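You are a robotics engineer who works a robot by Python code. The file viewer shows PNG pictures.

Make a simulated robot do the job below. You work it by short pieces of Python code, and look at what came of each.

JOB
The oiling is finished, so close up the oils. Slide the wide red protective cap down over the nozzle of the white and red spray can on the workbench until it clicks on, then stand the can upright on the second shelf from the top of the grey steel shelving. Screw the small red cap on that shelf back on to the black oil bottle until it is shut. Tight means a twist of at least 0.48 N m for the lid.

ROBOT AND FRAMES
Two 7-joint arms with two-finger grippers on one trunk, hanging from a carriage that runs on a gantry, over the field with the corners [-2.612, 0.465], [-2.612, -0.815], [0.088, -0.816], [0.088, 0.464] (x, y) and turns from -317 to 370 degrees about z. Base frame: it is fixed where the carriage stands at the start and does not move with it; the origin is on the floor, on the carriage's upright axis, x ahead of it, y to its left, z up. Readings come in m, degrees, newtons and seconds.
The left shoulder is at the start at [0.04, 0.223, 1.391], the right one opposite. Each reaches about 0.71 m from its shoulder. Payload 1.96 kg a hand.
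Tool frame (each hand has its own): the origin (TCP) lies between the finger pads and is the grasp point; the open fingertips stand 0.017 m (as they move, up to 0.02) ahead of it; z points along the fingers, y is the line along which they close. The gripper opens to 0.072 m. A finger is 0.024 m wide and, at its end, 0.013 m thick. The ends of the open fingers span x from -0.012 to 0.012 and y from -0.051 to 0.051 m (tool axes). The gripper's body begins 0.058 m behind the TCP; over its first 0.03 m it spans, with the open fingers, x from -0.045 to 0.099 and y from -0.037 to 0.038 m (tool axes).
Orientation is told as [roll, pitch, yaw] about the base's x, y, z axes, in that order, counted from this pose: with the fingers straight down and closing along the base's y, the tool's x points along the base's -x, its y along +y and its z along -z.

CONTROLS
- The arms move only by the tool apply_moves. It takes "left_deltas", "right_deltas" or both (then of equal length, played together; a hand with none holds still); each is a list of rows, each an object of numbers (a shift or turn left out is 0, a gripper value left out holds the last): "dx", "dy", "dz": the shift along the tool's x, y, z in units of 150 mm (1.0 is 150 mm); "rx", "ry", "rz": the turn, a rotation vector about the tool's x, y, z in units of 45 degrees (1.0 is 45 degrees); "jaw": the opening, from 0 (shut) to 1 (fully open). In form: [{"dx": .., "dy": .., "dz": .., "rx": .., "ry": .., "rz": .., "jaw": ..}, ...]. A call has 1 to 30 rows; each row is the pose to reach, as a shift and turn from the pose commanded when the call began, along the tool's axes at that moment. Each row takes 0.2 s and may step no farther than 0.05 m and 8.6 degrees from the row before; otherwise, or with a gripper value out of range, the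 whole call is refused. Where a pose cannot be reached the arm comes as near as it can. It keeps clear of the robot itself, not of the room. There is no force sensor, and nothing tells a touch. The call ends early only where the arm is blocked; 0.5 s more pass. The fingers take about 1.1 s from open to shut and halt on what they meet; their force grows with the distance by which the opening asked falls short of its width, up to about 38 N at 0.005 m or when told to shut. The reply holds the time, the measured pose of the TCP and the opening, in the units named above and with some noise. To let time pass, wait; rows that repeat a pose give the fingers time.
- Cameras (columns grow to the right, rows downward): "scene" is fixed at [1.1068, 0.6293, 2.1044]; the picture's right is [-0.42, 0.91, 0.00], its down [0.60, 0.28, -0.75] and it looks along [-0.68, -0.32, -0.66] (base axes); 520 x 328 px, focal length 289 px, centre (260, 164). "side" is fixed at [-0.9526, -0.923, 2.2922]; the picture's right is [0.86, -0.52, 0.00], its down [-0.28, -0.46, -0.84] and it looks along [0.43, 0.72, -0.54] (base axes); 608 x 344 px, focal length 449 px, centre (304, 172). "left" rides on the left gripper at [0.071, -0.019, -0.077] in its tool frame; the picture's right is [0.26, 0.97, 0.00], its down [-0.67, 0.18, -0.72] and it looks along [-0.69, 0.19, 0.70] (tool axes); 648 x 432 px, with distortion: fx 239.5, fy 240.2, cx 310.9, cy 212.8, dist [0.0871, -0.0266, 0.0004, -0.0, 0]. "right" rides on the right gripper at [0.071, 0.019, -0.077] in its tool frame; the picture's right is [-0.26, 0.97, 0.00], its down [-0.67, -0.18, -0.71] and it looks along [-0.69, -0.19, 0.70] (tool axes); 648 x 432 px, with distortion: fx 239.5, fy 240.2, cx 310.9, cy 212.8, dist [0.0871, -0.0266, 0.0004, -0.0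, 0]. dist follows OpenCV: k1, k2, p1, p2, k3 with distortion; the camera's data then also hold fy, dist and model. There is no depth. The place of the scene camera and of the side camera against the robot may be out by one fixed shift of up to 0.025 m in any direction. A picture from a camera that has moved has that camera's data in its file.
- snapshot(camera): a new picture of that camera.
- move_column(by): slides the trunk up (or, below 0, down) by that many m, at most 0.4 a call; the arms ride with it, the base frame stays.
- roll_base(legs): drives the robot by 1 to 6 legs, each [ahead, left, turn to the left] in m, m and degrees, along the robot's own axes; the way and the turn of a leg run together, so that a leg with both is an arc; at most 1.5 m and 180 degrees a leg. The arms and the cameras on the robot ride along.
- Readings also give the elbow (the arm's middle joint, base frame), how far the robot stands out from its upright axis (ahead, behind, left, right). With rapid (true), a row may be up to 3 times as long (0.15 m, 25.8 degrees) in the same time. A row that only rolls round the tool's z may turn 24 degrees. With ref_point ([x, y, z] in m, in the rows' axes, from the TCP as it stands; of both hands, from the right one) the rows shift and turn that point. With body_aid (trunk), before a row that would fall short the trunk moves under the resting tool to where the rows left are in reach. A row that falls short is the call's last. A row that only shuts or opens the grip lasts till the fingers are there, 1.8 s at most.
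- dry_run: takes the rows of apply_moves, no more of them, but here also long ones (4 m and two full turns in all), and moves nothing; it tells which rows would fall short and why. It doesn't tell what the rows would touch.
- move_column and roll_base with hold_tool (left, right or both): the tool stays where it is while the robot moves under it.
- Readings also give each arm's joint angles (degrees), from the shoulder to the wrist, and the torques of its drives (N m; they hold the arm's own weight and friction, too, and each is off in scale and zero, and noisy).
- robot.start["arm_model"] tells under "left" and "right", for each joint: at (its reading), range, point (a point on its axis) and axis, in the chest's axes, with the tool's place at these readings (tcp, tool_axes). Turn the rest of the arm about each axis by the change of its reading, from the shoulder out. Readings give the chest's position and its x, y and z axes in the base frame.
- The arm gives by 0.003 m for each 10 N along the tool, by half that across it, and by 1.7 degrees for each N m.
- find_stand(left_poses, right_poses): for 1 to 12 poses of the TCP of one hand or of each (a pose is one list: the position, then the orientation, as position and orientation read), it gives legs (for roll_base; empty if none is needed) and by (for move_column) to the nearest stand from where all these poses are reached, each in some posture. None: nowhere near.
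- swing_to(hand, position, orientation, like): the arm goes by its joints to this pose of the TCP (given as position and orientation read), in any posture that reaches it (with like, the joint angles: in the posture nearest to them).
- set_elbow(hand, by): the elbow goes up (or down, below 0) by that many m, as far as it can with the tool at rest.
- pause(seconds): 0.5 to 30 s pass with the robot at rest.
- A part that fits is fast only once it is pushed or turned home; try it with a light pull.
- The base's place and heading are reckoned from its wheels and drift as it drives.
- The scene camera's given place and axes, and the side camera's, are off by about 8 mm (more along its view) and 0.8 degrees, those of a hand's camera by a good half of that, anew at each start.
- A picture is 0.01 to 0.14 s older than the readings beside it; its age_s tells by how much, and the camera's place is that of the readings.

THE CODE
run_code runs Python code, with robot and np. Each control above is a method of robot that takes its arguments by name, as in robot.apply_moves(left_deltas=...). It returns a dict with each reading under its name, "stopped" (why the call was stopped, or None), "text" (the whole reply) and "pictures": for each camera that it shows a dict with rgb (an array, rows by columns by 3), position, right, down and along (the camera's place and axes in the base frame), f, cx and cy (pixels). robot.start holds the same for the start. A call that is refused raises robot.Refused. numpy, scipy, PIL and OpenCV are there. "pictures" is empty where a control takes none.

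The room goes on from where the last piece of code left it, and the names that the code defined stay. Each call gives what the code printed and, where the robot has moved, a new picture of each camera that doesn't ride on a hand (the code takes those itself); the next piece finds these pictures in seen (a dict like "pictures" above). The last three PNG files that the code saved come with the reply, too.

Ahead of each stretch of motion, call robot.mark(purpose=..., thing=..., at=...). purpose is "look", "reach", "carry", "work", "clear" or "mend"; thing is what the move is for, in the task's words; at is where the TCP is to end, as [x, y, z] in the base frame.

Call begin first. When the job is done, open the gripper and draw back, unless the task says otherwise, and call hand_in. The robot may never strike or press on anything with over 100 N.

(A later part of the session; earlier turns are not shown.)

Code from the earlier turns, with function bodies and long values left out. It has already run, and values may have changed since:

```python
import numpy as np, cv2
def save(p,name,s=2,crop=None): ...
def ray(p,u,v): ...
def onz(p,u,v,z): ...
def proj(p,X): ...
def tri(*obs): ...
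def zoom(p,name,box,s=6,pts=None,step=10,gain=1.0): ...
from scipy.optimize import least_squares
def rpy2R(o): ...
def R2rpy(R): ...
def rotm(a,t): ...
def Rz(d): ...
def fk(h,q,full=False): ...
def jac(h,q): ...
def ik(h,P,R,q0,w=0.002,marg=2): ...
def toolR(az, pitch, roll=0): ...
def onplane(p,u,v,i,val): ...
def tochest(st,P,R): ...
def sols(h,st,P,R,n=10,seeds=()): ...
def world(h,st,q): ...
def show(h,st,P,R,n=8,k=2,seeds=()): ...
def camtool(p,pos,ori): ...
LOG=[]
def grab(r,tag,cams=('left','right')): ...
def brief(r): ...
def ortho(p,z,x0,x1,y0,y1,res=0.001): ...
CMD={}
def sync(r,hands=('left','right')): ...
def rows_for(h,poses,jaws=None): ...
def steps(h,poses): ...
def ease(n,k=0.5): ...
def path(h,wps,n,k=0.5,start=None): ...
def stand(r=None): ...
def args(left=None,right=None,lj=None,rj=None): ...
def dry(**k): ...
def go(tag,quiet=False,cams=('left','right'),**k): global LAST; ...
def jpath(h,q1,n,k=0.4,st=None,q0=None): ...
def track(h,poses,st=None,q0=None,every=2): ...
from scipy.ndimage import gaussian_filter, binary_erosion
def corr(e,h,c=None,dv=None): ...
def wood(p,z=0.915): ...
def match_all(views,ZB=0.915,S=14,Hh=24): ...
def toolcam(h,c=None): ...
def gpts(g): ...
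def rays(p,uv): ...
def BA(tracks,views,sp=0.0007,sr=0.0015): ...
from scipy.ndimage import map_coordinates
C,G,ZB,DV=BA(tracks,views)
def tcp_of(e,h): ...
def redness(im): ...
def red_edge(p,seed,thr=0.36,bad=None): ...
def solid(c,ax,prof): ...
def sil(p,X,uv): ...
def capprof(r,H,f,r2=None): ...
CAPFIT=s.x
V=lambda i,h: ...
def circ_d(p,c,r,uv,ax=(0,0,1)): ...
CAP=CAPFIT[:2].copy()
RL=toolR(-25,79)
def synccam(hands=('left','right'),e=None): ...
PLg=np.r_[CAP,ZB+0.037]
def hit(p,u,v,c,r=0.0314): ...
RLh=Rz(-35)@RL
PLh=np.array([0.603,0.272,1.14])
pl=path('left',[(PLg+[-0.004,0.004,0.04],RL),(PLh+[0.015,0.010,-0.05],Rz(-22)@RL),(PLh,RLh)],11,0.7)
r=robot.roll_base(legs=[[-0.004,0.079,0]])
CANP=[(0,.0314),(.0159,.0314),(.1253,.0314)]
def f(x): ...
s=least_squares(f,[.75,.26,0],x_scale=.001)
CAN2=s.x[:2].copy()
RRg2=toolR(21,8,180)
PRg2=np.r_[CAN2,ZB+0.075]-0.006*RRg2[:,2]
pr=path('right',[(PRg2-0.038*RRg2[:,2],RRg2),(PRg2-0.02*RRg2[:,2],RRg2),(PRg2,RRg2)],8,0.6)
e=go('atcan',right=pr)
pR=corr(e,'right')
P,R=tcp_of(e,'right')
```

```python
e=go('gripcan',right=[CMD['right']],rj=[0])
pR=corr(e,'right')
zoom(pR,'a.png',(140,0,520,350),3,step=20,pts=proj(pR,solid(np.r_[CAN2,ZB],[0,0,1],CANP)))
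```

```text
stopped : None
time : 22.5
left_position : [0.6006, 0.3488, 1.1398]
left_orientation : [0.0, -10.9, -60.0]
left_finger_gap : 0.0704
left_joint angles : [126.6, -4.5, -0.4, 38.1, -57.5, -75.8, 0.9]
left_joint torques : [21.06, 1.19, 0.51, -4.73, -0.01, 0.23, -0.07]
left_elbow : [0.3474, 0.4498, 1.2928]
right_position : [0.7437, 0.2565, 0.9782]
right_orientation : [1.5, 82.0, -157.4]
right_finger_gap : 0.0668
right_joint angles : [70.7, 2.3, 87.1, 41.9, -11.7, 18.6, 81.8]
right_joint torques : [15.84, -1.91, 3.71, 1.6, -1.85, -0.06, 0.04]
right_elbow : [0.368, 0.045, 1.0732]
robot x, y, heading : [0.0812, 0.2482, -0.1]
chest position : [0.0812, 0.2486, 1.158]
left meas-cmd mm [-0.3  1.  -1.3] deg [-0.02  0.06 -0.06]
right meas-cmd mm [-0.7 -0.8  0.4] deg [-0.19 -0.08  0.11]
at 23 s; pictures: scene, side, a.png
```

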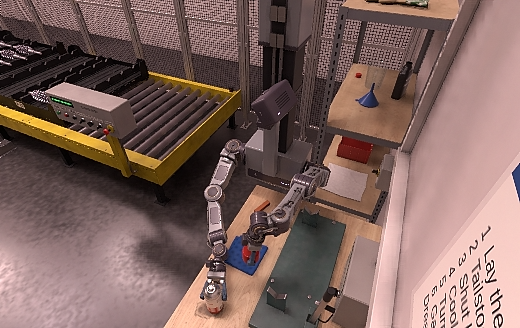

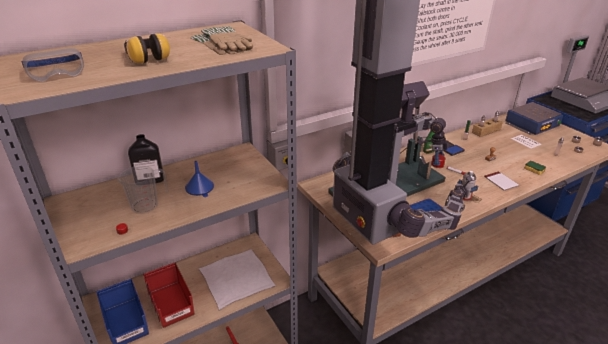

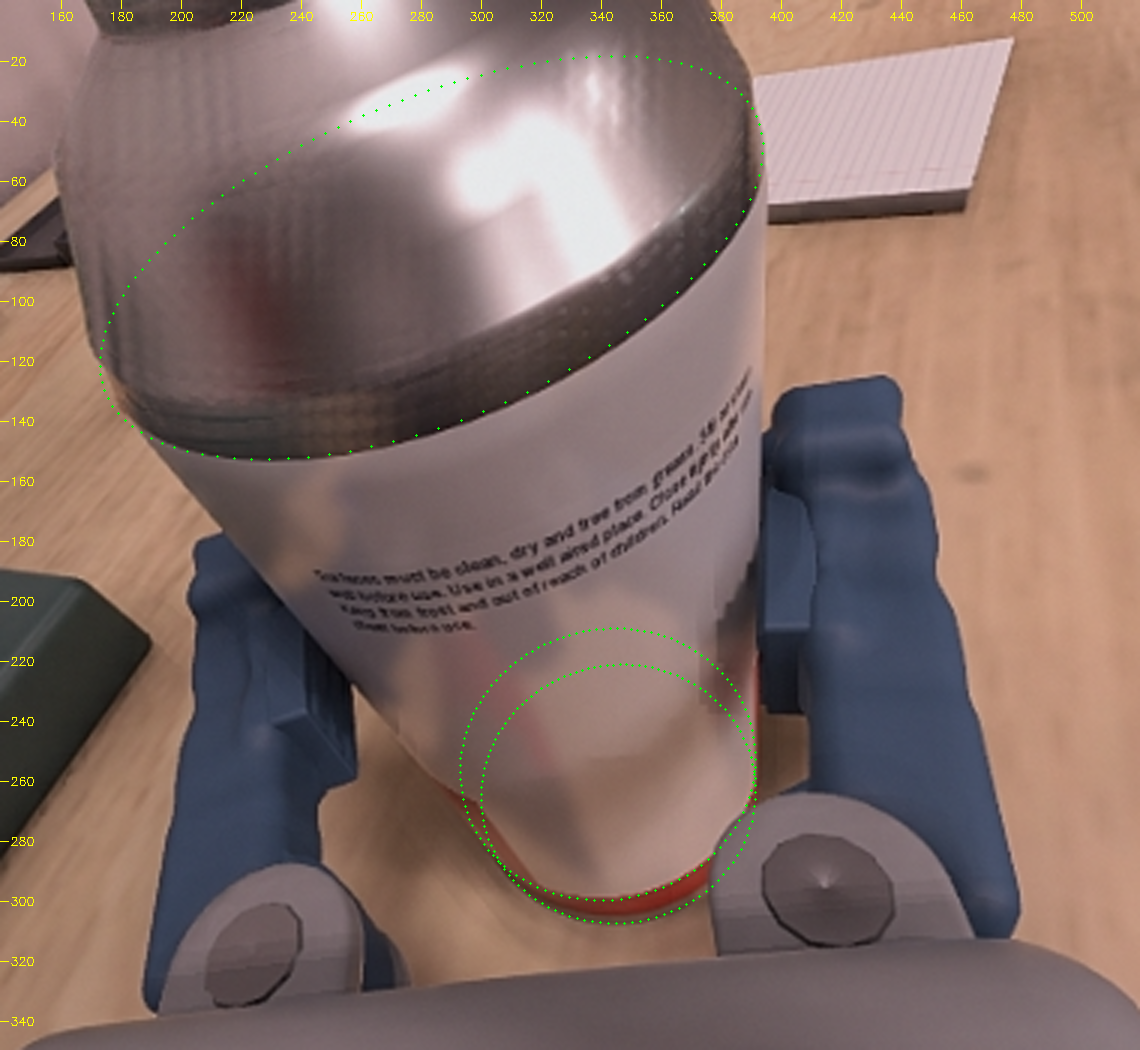

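```python
def find(tag): return [x for x in LOG if x['tag']==tag][-1]
def fitcap_tool(e,x0,free_tilt=True,show=None):
    p=toolcam('left');p['rgb']=e['left']['rgb']
    E=red_edge(p,(312,190),0.30);E=E[(E[:,4]>60)&(E[:,0]>240)&(E[:,0]<380)|((E[:,4]>60)&(E[:,1]<150))]
    def f(x): return sil(p,solid(x[:3],[x[3],x[4],-1],capprof(*CAPFIT[2:])),E[:,:2])
    s=least_squares(lambda x:np.r_[f(x),(x[3:]-x0[3:])/0.05],x0,loss='cauchy',f_scale=0.4,x_scale=[.001]*3+[.02]*2)
    if show: zoom(p,show,(200,60,420,270),5,pts=proj(p,solid(s.x[:3],[s.x[3],s.x[4],-1],capprof(*CAPFIT[2:]))[[*range(120),*range(480,600)]]))
    return s.x,len(E),np.median(np.abs(s.fun))
P,R=tcp_of(find('gripcap'),'left');b=R.T@(np.r_[CAP,ZB]-P);a=R.T@[0,0,1];x0=np.r_[b,-a[:2]/a[2]];print('expected',x0.round(4))
for t in('at','gripcap','liftcap','gripcan'):
    x,n,m=fitcap_tool(find(t),x0);print(t,x.round(4),n,round(m,2))
CAPT=x0.copy()
P,R=tcp_of(e,'right');CANT=(R.T@(np.r_[CAN2,ZB]-P),R.T@[0,0,1]);print(CANT)
synccam()
SPOT=np.array([0.620,0.33])
def right_at(xy,dz,az):
    R=Rz(az-21)@CMDR0;return np.r_[xy,ZB+dz]-R@CANT[0],R
CMDR0=CMD['right'][1].copy()
def left_at(X,R): return np.array(X)-R@CAPT[:3],R
RLp=Rz(-42)@tcp_of(find('gripcap'),'left')[1]
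n=14
pr=path('right',[right_at(CAN2+[-0.006,0.003],0.010,22),right_at((CAN2+SPOT)/2,0.016,36),right_at(SPOT+[0.006,-0.003],0.009,49),right_at(SPOT,0.0,50)],n,0.8)
pl=[CMD['left']]*7+path('left',[left_at(np.r_[SPOT,ZB+0.178],RLp)],7,0.8)
track('right',pr,every=3);track('left',pl,every=13)
dry(left=pl,right=pr)
```

```text
expected [ 0.0089  0.0006  0.0372 -0.1952 -0.0043]
at [ 0.0089 -0.0003  0.0375 -0.1919  0.0012] 354 0.26
gripcap [ 0.0088 -0.0006  0.0374 -0.1972 -0.0074] 365 0.25
liftcap [ 0.008  -0.0009  0.0379 -0.1606 -0.0084] 291 0.47
gripcan [ 0.0089 -0.0008  0.0372 -0.1992  0.0093] 302 0.43
(array([-7.42480656e-02,  6.75899165e-06,  1.63173700e-02]), array([ 0.99010198,  0.00341977, -0.14030815]))
0 [0.742 0.259 0.982] z [ 0.92  0.36 -0.14] q [ 71.   3.  87.  44. -11.  19.  82.] el [0.37 0.04 1.07] wr [0.58 0.2  1.01] 
3 [0.722 0.269 0.991] z [ 0.89  0.44 -0.14] q [ 72.   9.  87.  55. -10.  20.  81.] el [0.37 0.01 1.08] wr [0.57 0.19 1.02] 
6 [0.683 0.29  0.994] z [ 0.81  0.58 -0.14] q [ 73.  14.  85.  68. -10.  18.  80.] el [ 0.37 -0.01  1.08] wr [0.54 0.19 1.02] 
9 [0.641 0.313 0.991] z [ 0.71  0.69 -0.14] q [ 73.  18.  84.  76. -10.  15.  78.] el [ 0.37 -0.03  1.08] wr [0.52 0.19 1.02] 
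12 [0.618 0.325 0.982] z [ 0.64  0.75 -0.14] q [ 72.  18.  82.  79. -11.  12.  77.] el [ 0.36 -0.03  1.08] wr [0.51 0.19 1.01] 
13 [0.616 0.326 0.978] z [ 0.64  0.76 -0.14] q [ 72.  18.  82.  78. -12.  11.  77.] el [ 0.36 -0.03  1.07] wr [0.51 0.19 1.  ] 
0 [0.6   0.349 1.14 ] z [ 0.1  -0.16 -0.98] q [127.  -5.  -0.  38. -58. -76.   1.] el [0.35 0.45 1.29] wr [0.58 0.38 1.31] 
13 [0.62  0.328 1.118] z [ 0.07 -0.18 -0.98] q [117.  -6.   9.  25. -44. -84. -14.] el [0.36 0.44 1.25] wr [0.61 0.36 1.29] 
left 14 max step [0.0074 1.4758]
right 14 max step [0.0167 3.2006]
every row is in reach
at 23 s; pictures: scene, side
```

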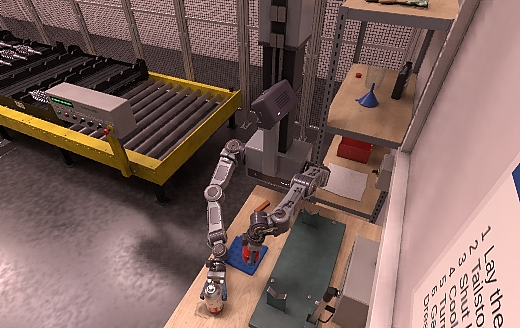

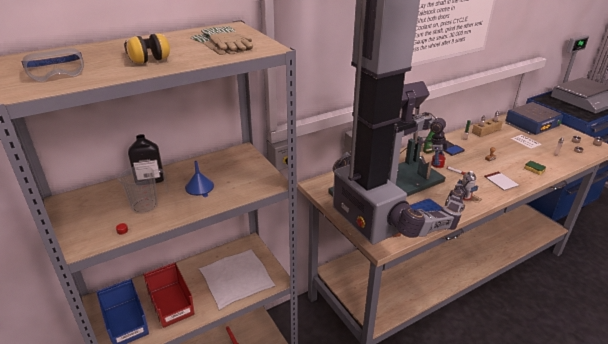

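```python
CAPT[:3]=[0.0088,-0.0003,0.0374]
SPOT=np.array([0.618,0.340])
pr=path('right',[right_at(CAN2+[-0.006,0.003],0.010,22),right_at((CAN2+SPOT)/2,0.016,36),right_at(SPOT+[0.006,-0.003],0.009,49),right_at(SPOT,-0.0003,50)],n,0.8)
pl=[CMD['left']]*7+path('left',[left_at(np.r_[SPOT,ZB+0.178],RLp)],7,0.8)
robot.mark(purpose='carry',thing='spray can, to stand it under the wide red cap',at=[float(v) for v in pr[-1][0]])
e=go('under',left=pl,right=pr,lj=[0]*n,rj=[0]*n)
pR=corr(e,'right');pL=corr(e,'left')
zoom(pR,'a.png',(140,0,520,350),3,step=20,pts=proj(pR,solid(np.r_[SPOT,ZB],[0,0,1],CANP)))
zoom(pL,'b.png',(170,0,450,280),4,step=20,gain=1.3,pts=proj(pL,solid(np.r_[SPOT,ZB],[0,0,1],CANP)))
```

```text
stopped : None
time : 25.9
left_position : [0.6186, 0.3372, 1.1189]
left_orientation : [-0.3, -11.1, -67.1]
left_finger_gap : 0.0704
left_joint angles : [117.4, -4.3, 7.6, 26.8, -46.8, -83.3, -13.2]
left_joint torques : [21.44, 1.6, 0.84, -5.15, 0.03, 0.17, -0.13]
left_elbow : [0.3652, 0.4479, 1.2534]
right_position : [0.6118, 0.3356, 0.9773]
right_orientation : [0.7, 82.0, -129.3]
right_finger_gap : 0.0668
right_joint angles : [71.7, 16.5, 81.2, 78.2, -12.2, 12.6, 76.9]
right_joint torques : [15.49, -1.37, 6.77, 2.83, -2.68, -0.22, 0.05]
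right_elbow : [0.3654, -0.0225, 1.0723]
robot x, y, heading : [0.0812, 0.2482, -0.1]
chest position : [0.081, 0.2485, 1.158]
left meas-cmd mm [-0.4 -1.6  0.5] deg [-0.07  0.03 -0.19]
right meas-cmd mm [-2.3 -0.2 -0.2] deg [ 0.11  0.03 -0.1 ]
at 26 s; pictures: scene, side, a.png, b.png
```

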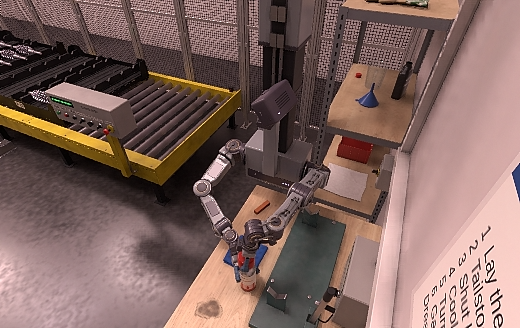

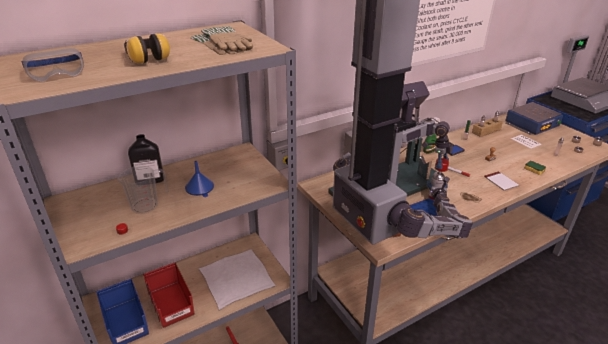

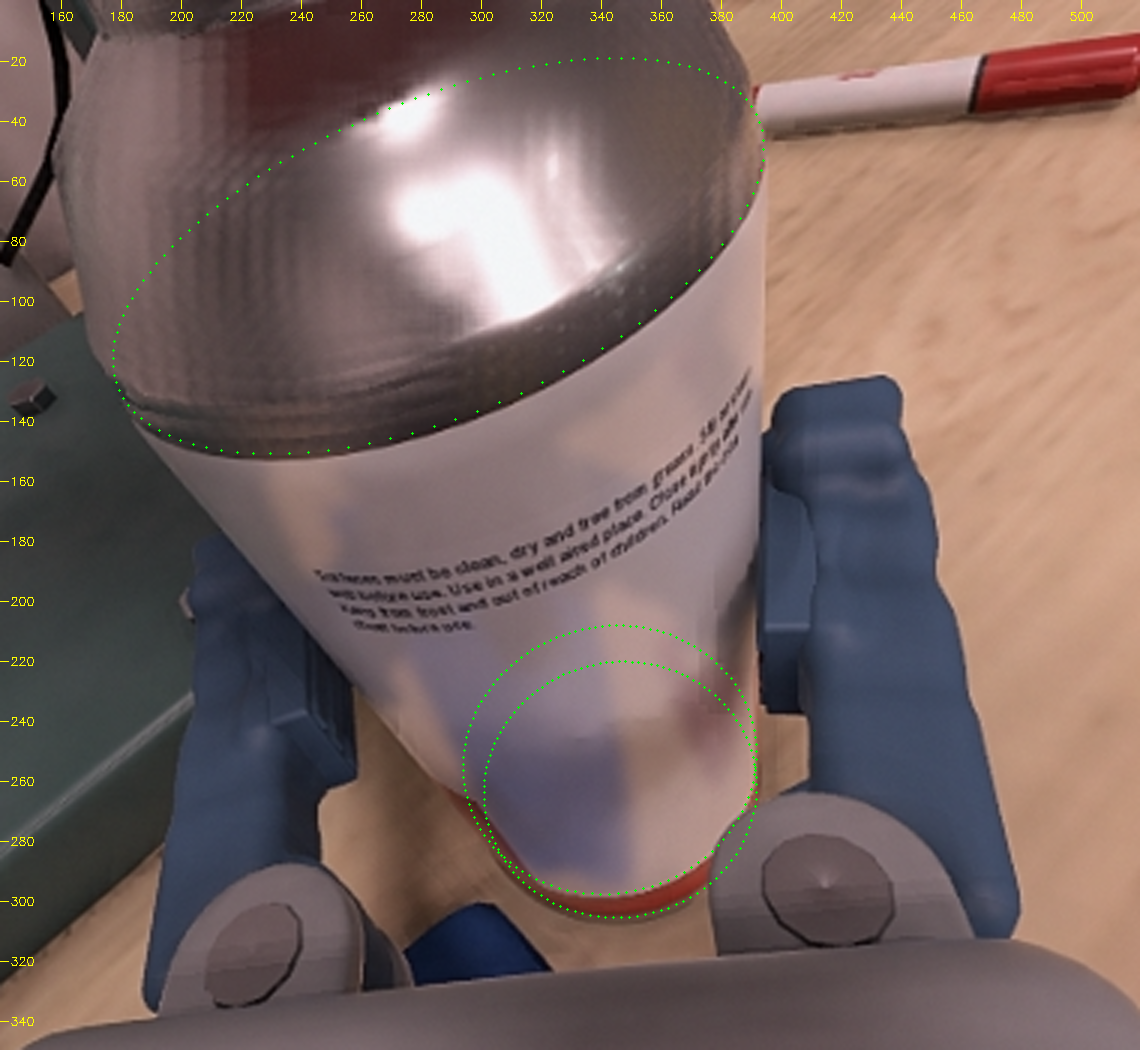

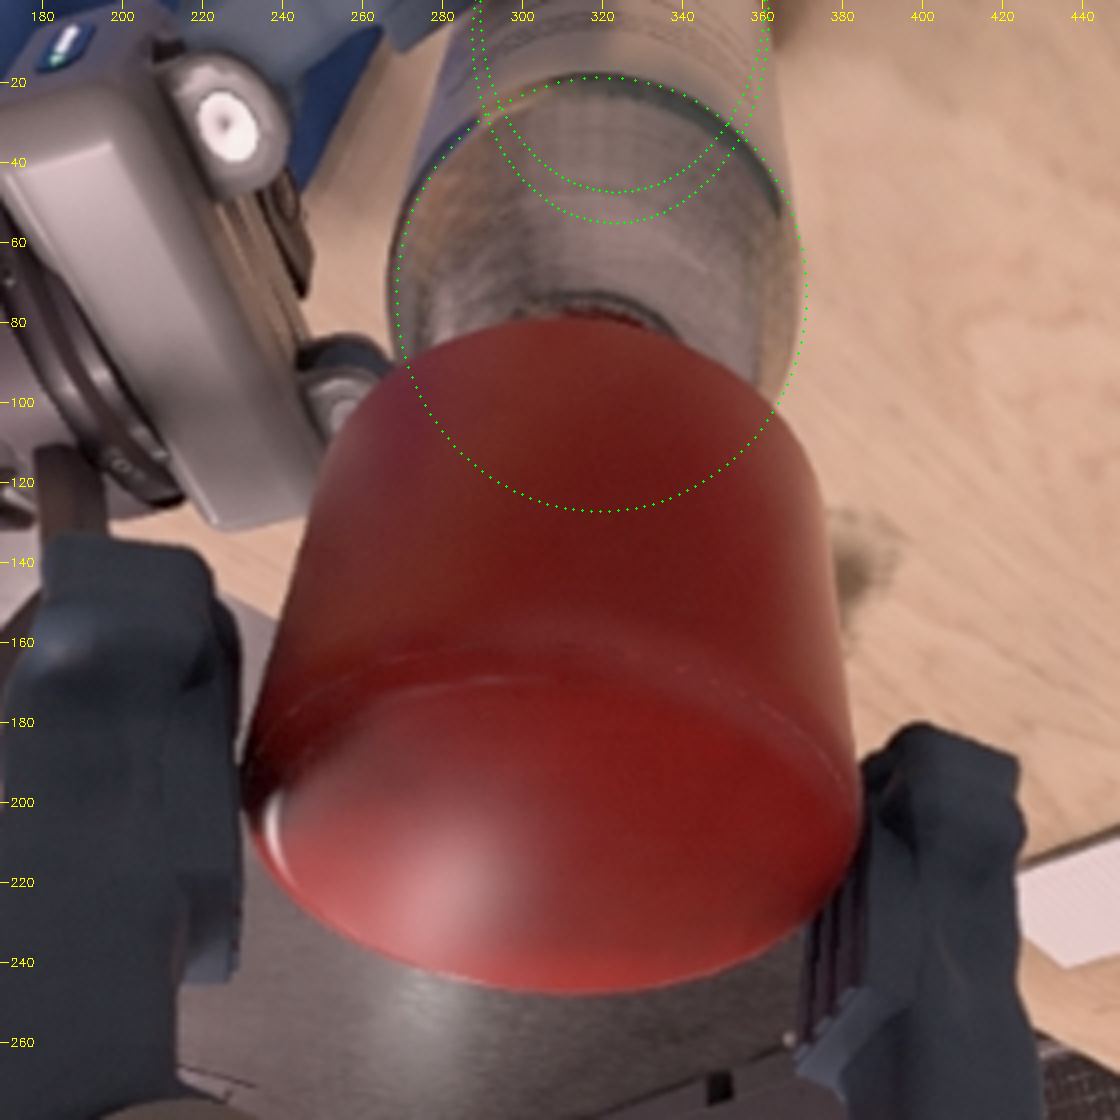

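```python
def f(x):
    r=0.0314;c=lambda h:np.array([x[0],x[1],ZB+h]);B=solid(c(0),[0,0,1],[(0,r),(.1253,r)])
    return np.r_[circ_d(pL,c(.1253),r,[(319,17.3),(305,19),(290,26.5),(278,38),(335,20.2),(350,30),(361,44)]),sil(pL,B,[(266,70),(269,51),(282,10),(363,15),(368,50)])]
s=least_squares(f,SPOT,x_scale=.001);print('can by left cam',s.x.round(4),s.fun.round(1));CANL=s.x.copy()
P,R=tcp_of(e,'right');print('can by right grip',(P+R@(CANT[0]+0.1253*CANT[1])).round(4),(R@CANT[1]).round(4))
P,R=tcp_of(e,'left');print('cap rim',(P+R@CAPT[:3]).round(4),'axis',(R@np.r_[CAPT[3:],-1]).round(4),'cmd-true',(CMD['left'][0]-P).round(4))
synccam(('left',))
pl=path('left',[left_at(np.r_[CANL,ZB+0.165],RLp),left_at(np.r_[CANL,ZB+0.139],RLp)],6,0.7)
robot.mark(purpose='carry',thing='wide red protective cap, down over the nozzle',at=[float(v) for v in pl[-1][0]])
e=go('over',left=pl,lj=[0]*6)
pR=corr(e,'right');pL=corr(e,'left')
P,R=tcp_of(e,'left');rim=P+R@CAPT[:3];print('cap rim',rim.round(4),rim[2]-ZB)
zoom(pR,'a.png',(100,0,450,200),4,step=20,pts=proj(pR,np.r_[solid(np.r_[CANL,ZB],[0,0,1],CANP[2:]),solid(rim,[0,0,1],[(0,.0316)])]))
zoom(pL,'b.png',(220,20,410,200),6,step=20,gain=1.3,pts=proj(pL,np.r_[solid(np.r_[CANL,ZB],[0,0,1],CANP[2:]),solid(rim,[0,0,1],[(0,.0316)])]))
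```

```text
can by left cam [0.6166 0.3397] [ 0.1  0.1 -0.5 -0.5  0.4 -0.4 -0.8  0.4  1.   0.3  0.8  1.2]
can by right grip [0.6169 0.3392 1.0279] [ 5.0e-04 -1.2e-03  1.0e+00]
cap rim [0.6178 0.3377 1.0812] axis [ 3.0000e-03 -4.0000e-04  1.0189e+00] cmd-true [ 0.0001  0.0023 -0.0012]
stopped : None
time : 27.6
left_position : [0.6184, 0.3407, 1.0771]
left_orientation : [-0.4, -11.0, -66.9]
left_finger_gap : 0.0704
left_joint angles : [116.1, -5.7, -2.4, 31.6, -55.3, -72.2, -8.1]
left_joint torques : [21.89, 0.67, 0.09, -4.6, -0.13, 0.3, -0.02]
left_elbow : [0.366, 0.446, 1.2467]
right_position : [0.6119, 0.3355, 0.9773]
right_orientation : [0.5, 82.0, -129.4]
right_finger_gap : 0.0668
right_joint angles : [71.7, 16.5, 81.3, 78.2, -12.1, 12.6, 77.0]
right_joint torques : [15.07, -2.01, 6.81, 2.28, -2.91, -0.25, 0.01]
right_elbow : [0.3654, -0.0225, 1.0723]
robot x, y, heading : [0.0812, 0.2482, -0.1]
chest position : [0.081, 0.2485, 1.158]
left meas-cmd mm [ 0.8  2.2 -2.3] deg [-0.02  0.16 -0.01]
right meas-cmd mm [-2.2 -0.3 -0.2] deg [0.13 0.05 0.  ]
cap rim [0.6167 0.3425 1.0404] 0.13844842221599374
at 28 s; pictures: scene, side, a.png, b.png
```

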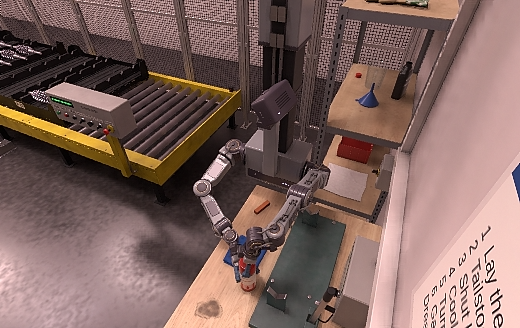

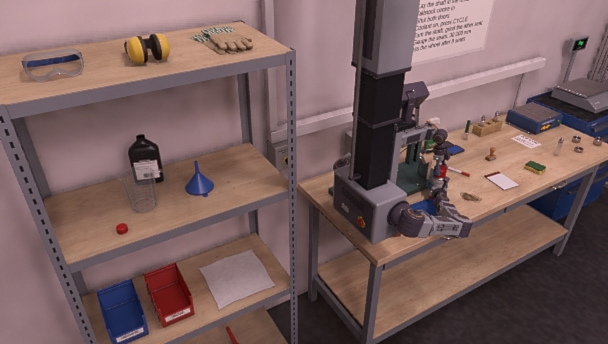

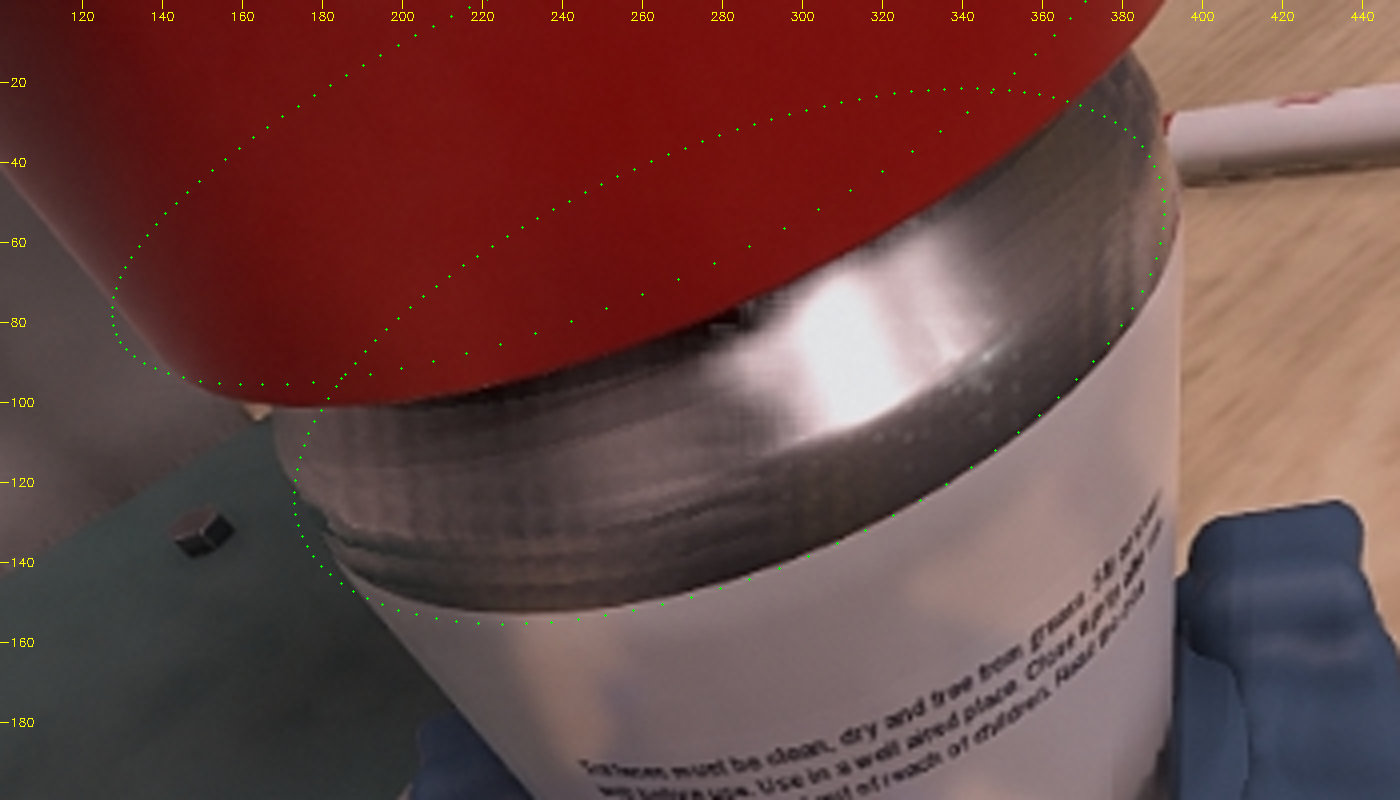

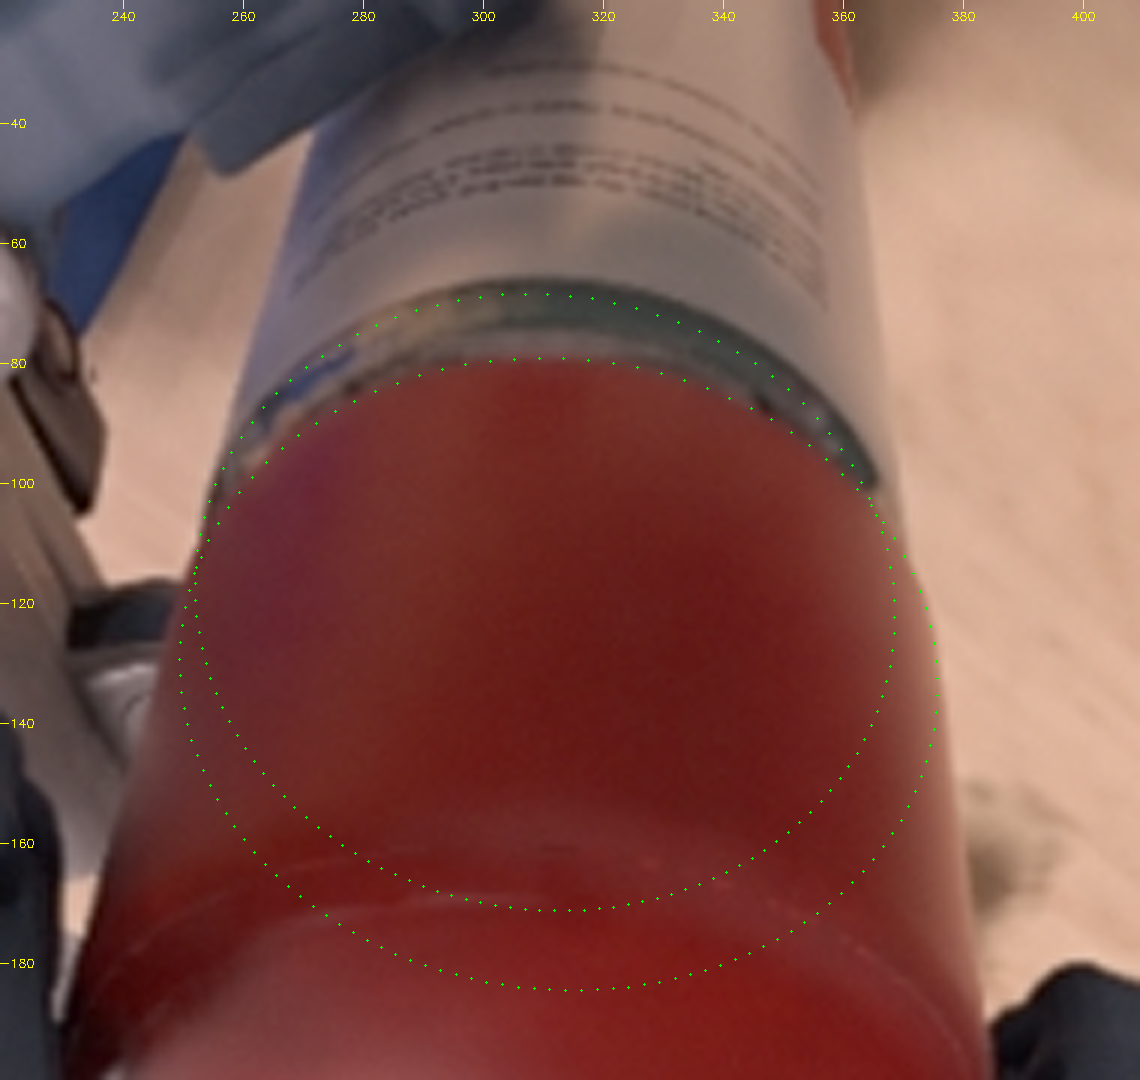

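```python
def edge_along(p,c,r,ax,sel,sign=0,w=5,chan=None,facing=0.25):
    X=solid(np.array(c,float),ax,[(0,r)]);q=proj(p,X);t=np.roll(q,-1,0)-np.roll(q,1,0);n=np.stack([t[:,1],-t[:,0]],1);n/=np.linalg.norm(n,axis=1)[:,None]
    n*=np.sign(((q-q.mean(0))*n).sum(1))[:,None]
    tocam=p['position']-X;tocam/=np.linalg.norm(tocam,axis=1)[:,None];rad=(X-c)/r
    img=gaussian_filter(chan if chan is not None else p['rgb'].astype(float).mean(2),0.7);out=[]
    for k in range(len(q)):
        if rad[k]@tocam[k]<facing or not sel(q[k]) or not(5<q[k,0]<642 and 5<q[k,1]<426): continue
        s=np.arange(-w,w+.01,0.2);pr=map_coordinates(img,[q[k,1]+s*n[k,1],q[k,0]+s*n[k,0]],order=3);g=np.gradient(pr);g=np.abs(g) if sign==0 else g*sign
        j=np.argmax(g)
        if 0<j<len(s)-1: out.append(q[k]+s[j]*n[k])
    return np.array(out)
UP=np.array([0,0,1.])
def relfit(e,can0,rim0,wR=14,show=True):
    pR=corr(e,'right');pL=corr(e,'left');allp=lambda q:True
    sR=edge_along(pR,can0,.0314,UP,allp,1,6);sL=edge_along(pL,can0,.0314,UP,allp,1,5,facing=0.1)
    cR=edge_along(pR,rim0,.0316,UP,allp,-1,wR,redness(pR['rgb']));cL=edge_along(pL,rim0,.0316,UP,allp,-1,4,redness(pL['rgb']),facing=0.05)
    def f(x):
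        a,b,d=x[:3],x[3:6],x[6:9]
        return np.r_[circ_d(pR,a,.0314,sR)/2,circ_d(pL,b,.0314,sL),circ_d(pR,a+d,x[9],cR)/2,circ_d(pL,b+d,x[9],cL),(a-can0)/.004,(b-can0)/.004,(x[9]-.0316)/.0005]
    s=least_squares(f,np.r_[can0,can0,rim0-can0,.0316],loss='cauchy',f_scale=0.5,x_scale=.001);x=s.x
    print('n',len(sR),len(sL),len(cR),len(cL),'rim-shoulder mm',(x[6:9]*1e3).round(2),'r',x[9].round(4),'a',x[:3].round(4),'b',x[3:6].round(4),'med',np.median(np.abs(s.fun)).round(2))
    if show:
        zoom(pR,'a.png',(100,0,450,200),4,step=20,pts=np.r_[sR,cR,proj(pR,solid(x[:3]+x[6:9],UP,[(0,x[9])]))]);zoom(pL,'b.png',(220,20,410,200),6,step=20,gain=1.3,pts=np.r_[sL,cL])
    return x
x=relfit(e,np.r_[0.6172,0.3398,ZB+.1253],np.array([0.6178,0.3405,1.0395]))
```

```text
n 34 37 32 13 rim-shoulder mm [ 0.41  0.85 11.78] r 0.0316 a [0.6176 0.3393 1.0274] b [0.6158 0.3421 1.0299] med 0.08
at 28 s; pictures: a.png, b.png
```

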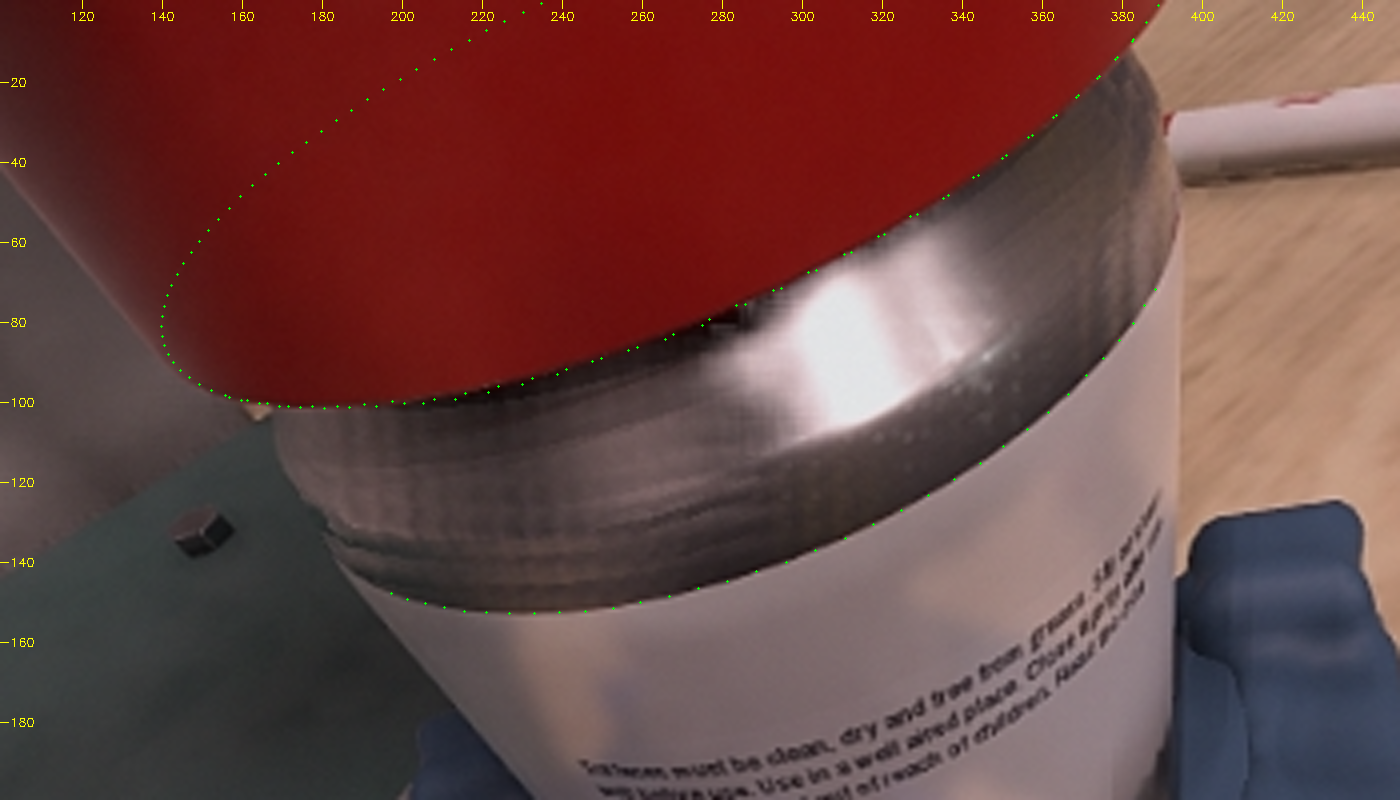

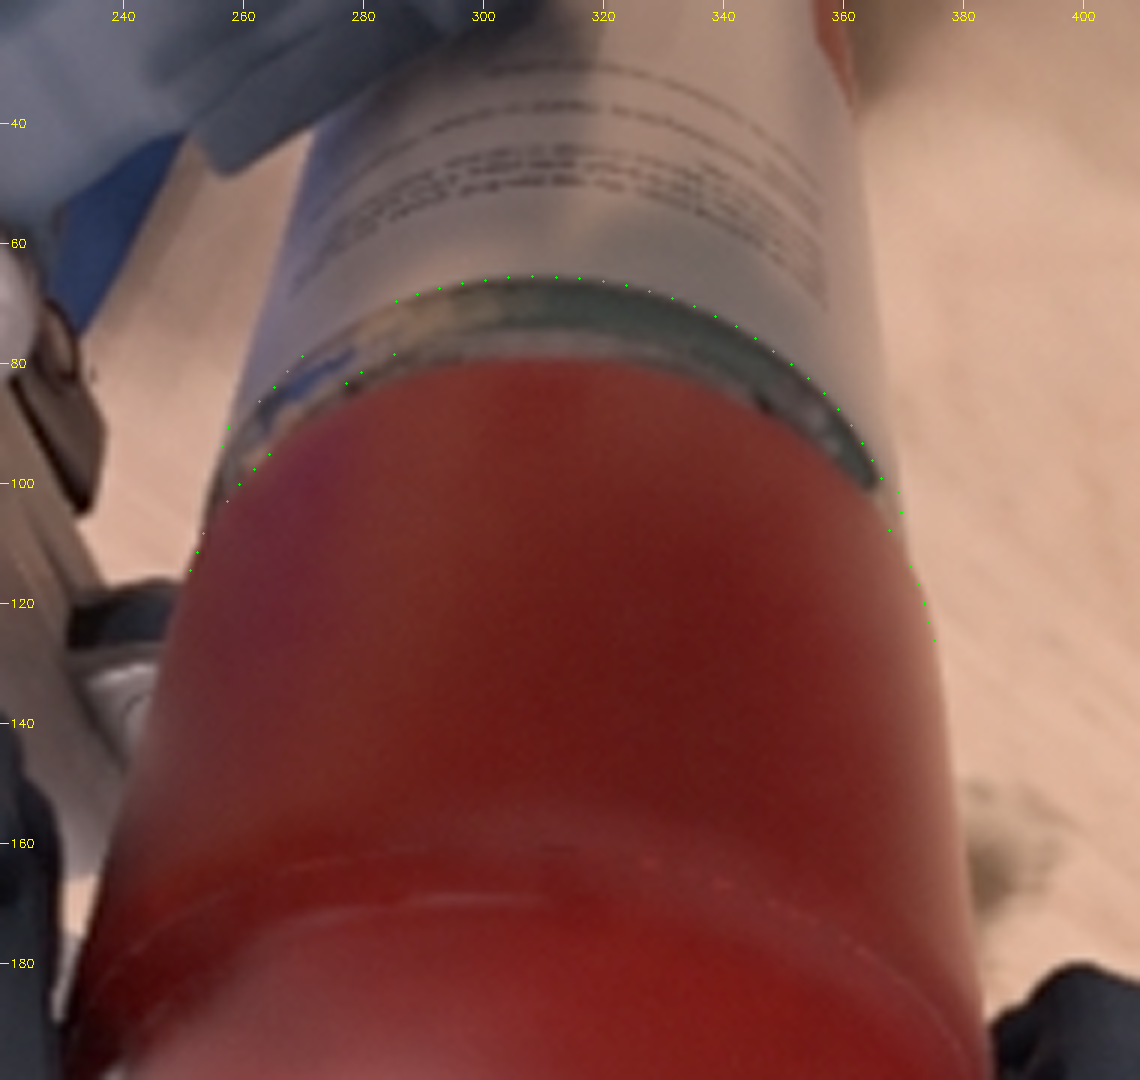

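```python
def wrench(h,r,r0):
    q=np.array(r[h+'_joint angles']);J=jac(h,q);dt=np.array(r[h+'_joint torques'])-np.array(r0[h+'_joint torques'])
    sig=np.array([.6,.6,.3,.3,.15,.1,.05]);w=np.linalg.lstsq(np.vstack([J.T/sig[:,None],np.diag([.02,.02,.005,.5,.5,.3])]),np.r_[dt/sig,np.zeros(6)],rcond=None)[0]
    Q=Rz(stand(r)[2]);return (Q@w[:3]).round(1),(Q@w[3:]).round(2),dt.round(2)
P0,RLc=CMD['left'];Pseat=P0+np.array([-0.0004,-0.0008,-0.0118]);PD=np.array([0.037,-0.087,-1.0])
pl=[(P0+[-0.0004,-0.0008,-0.003],RLc),(P0+[-0.0004,-0.0008,-0.0075],RLc),(Pseat,RLc)]+[(Pseat+PD*d,RLc) for d in(0.0035,0.007,0.010)]
robot.mark(purpose='work',thing='wide red protective cap: press it home on the spray can',at=[float(v) for v in Pseat])
r0=LOG[-1]['r']
e=go('press1',left=pl,lj=[0]*6)
print('force by left hand',wrench('left',e['r'],r0),'right',wrench('right',e['r'],r0))
zoom(e['right'],'a.png',(100,0,450,200),4,step=20);zoom(e['left'],'b.png',(170,20,450,280),4,step=20,gain=1.3)
```

```text
stopped : None
time : 29.0
left_position : [0.6191, 0.3407, 1.0695]
left_orientation : [-0.3, -11.2, -66.9]
left_finger_gap : 0.0704
left_joint angles : [115.3, -6.3, -5.0, 31.6, -58.3, -69.5, -6.0]
left_joint torques : [1.54, -0.49, -0.95, 2.02, 0.68, -0.23, -0.23]
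left_elbow : [0.3663, 0.4455, 1.2474]
right_position : [0.6121, 0.3356, 0.9773]
right_orientation : [0.2, 81.9, -129.9]
right_finger_gap : 0.0668
right_joint angles : [71.7, 16.7, 81.2, 78.5, -12.2, 12.8, 77.0]
right_joint torques : [15.26, -1.55, 7.06, 2.13, -3.19, -0.22, -0.07]
right_elbow : [0.3662, -0.0205, 1.0768]
robot x, y, heading : [0.0811, 0.2482, -0.1]
chest position : [0.0817, 0.2479, 1.1582]
left meas-cmd mm [ 1.5  3.9 11.9] deg [-0.16 -0.01  0.01]
right meas-cmd mm [-2.  -0.2 -0.2] deg [ 0.08  0.15 -0.2 ]
force by left hand (array([ 22.3,  -5. , -32.2]), array([ 0.2 ,  3.65, -0.9 ]), array([-20.35,  -1.16,  -1.04,   6.62,   0.81,  -0.53,  -0.21])) right (array([-0.4, -1.2,  0.2]), array([ 0.16, -0.24,  0.  ]), array([ 0.19,  0.46,  0.25, -0.15, -0.28,  0.03, -0.08]))
at 29 s; pictures: scene, side, a.png, b.png
```

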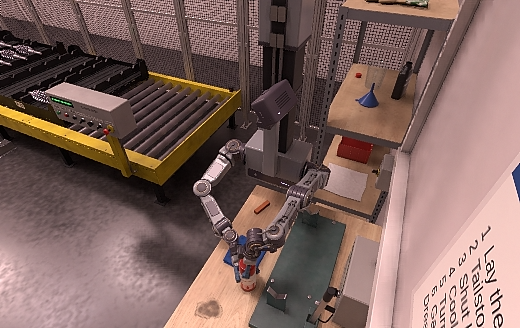

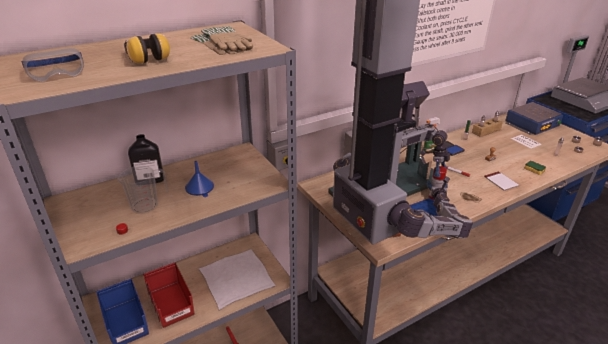

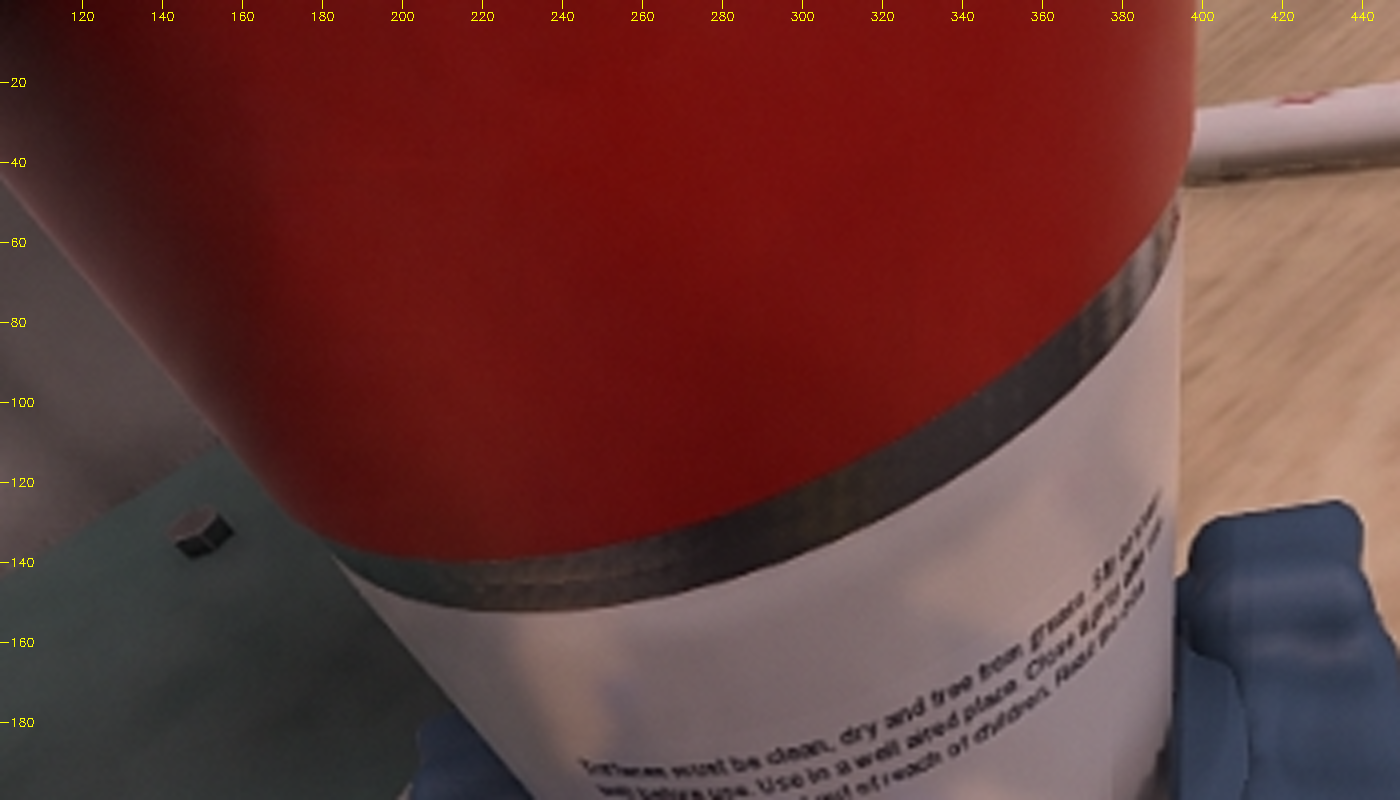

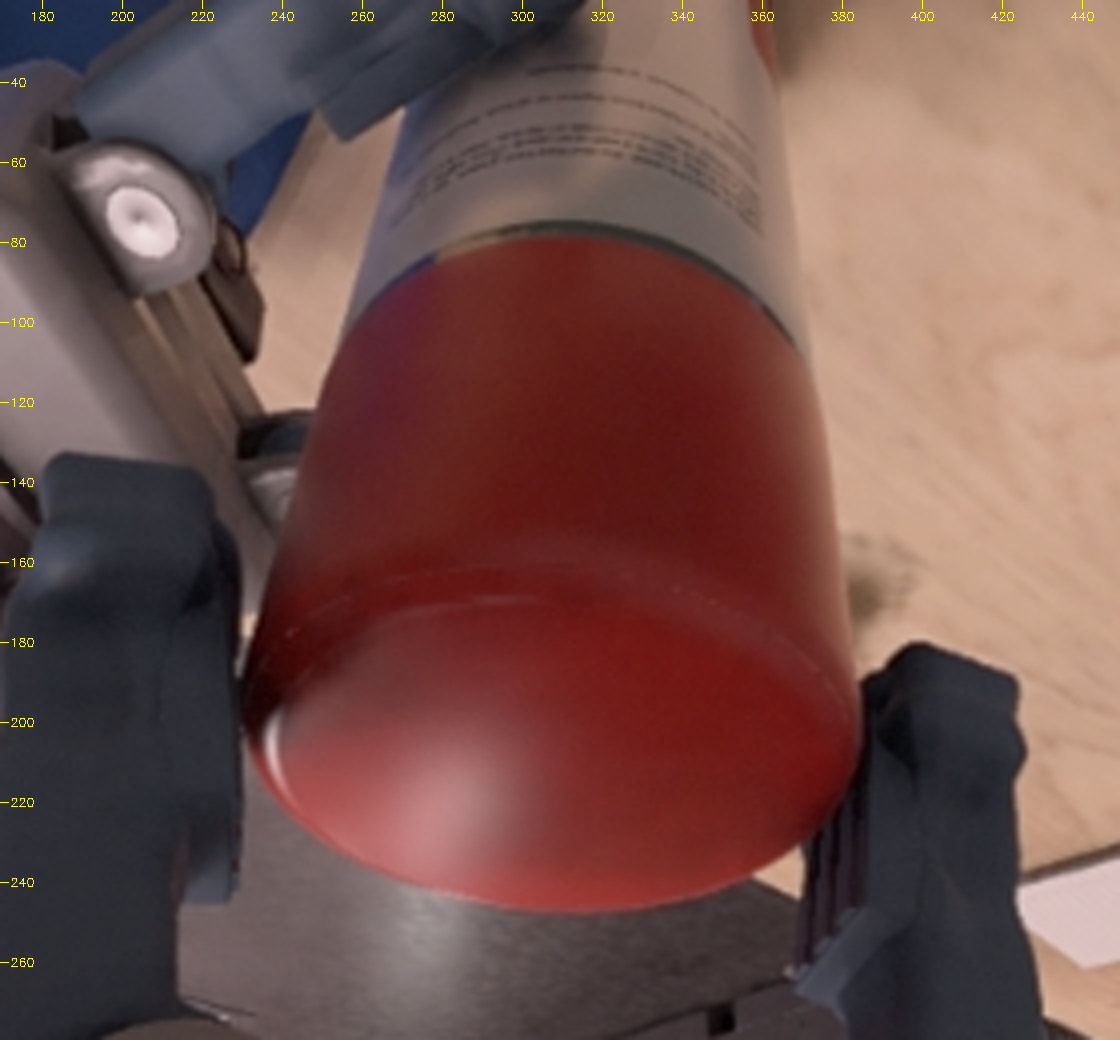

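```python
def gapR(e,g0=0.0037,w=7):
    p=toolcam('right');p['rgb']=e['right']['rgb'];ax=CANT[1];c=CANT[0]+0.1253*ax+np.array([0,0.0002,0]);allp=lambda q:True
    sR=edge_along(p,c,.0314,ax,allp,1,5);cR=edge_along(p,c+ax*g0,.0316,ax,allp,-1,w,redness(p['rgb']))
    def f(x): return np.r_[circ_d(p,x[:3],.0314,sR,ax),circ_d(p,x[:3]+ax*x[3]+np.array([0,x[4],0]),.0316,cR,ax),(x[:3]-c)/.003]
    s=least_squares(f,np.r_[c,g0,0],loss='cauchy',f_scale=.5,x_scale=.001)
    print('gap mm',(s.x[3]*1e3).round(2),'side',(s.x[4]*1e3).round(2),'can shift',((s.x[:3]-c)*1e3).round(2),len(sR),len(cR),np.median(np.abs(s.fun)).round(2))
gapR(e);gapR(find('over'),0.0118,14)
zoom(find('gripcan')['right'],'a.png',(150,70,270,170),9,gain=1.4)
zoom(find('gripcap')['right'],'b.png',(50,0,210,130),8,gain=1.2)
```

```text
gap mm 3.64 side -0.0 can shift [-0.29  0.18  0.24] 33 34 0.09
gap mm 12.28 side 0.03 can shift [-0.65  0.08  0.79] 33 32 0.16
at 29 s; pictures: a.png, b.png
```

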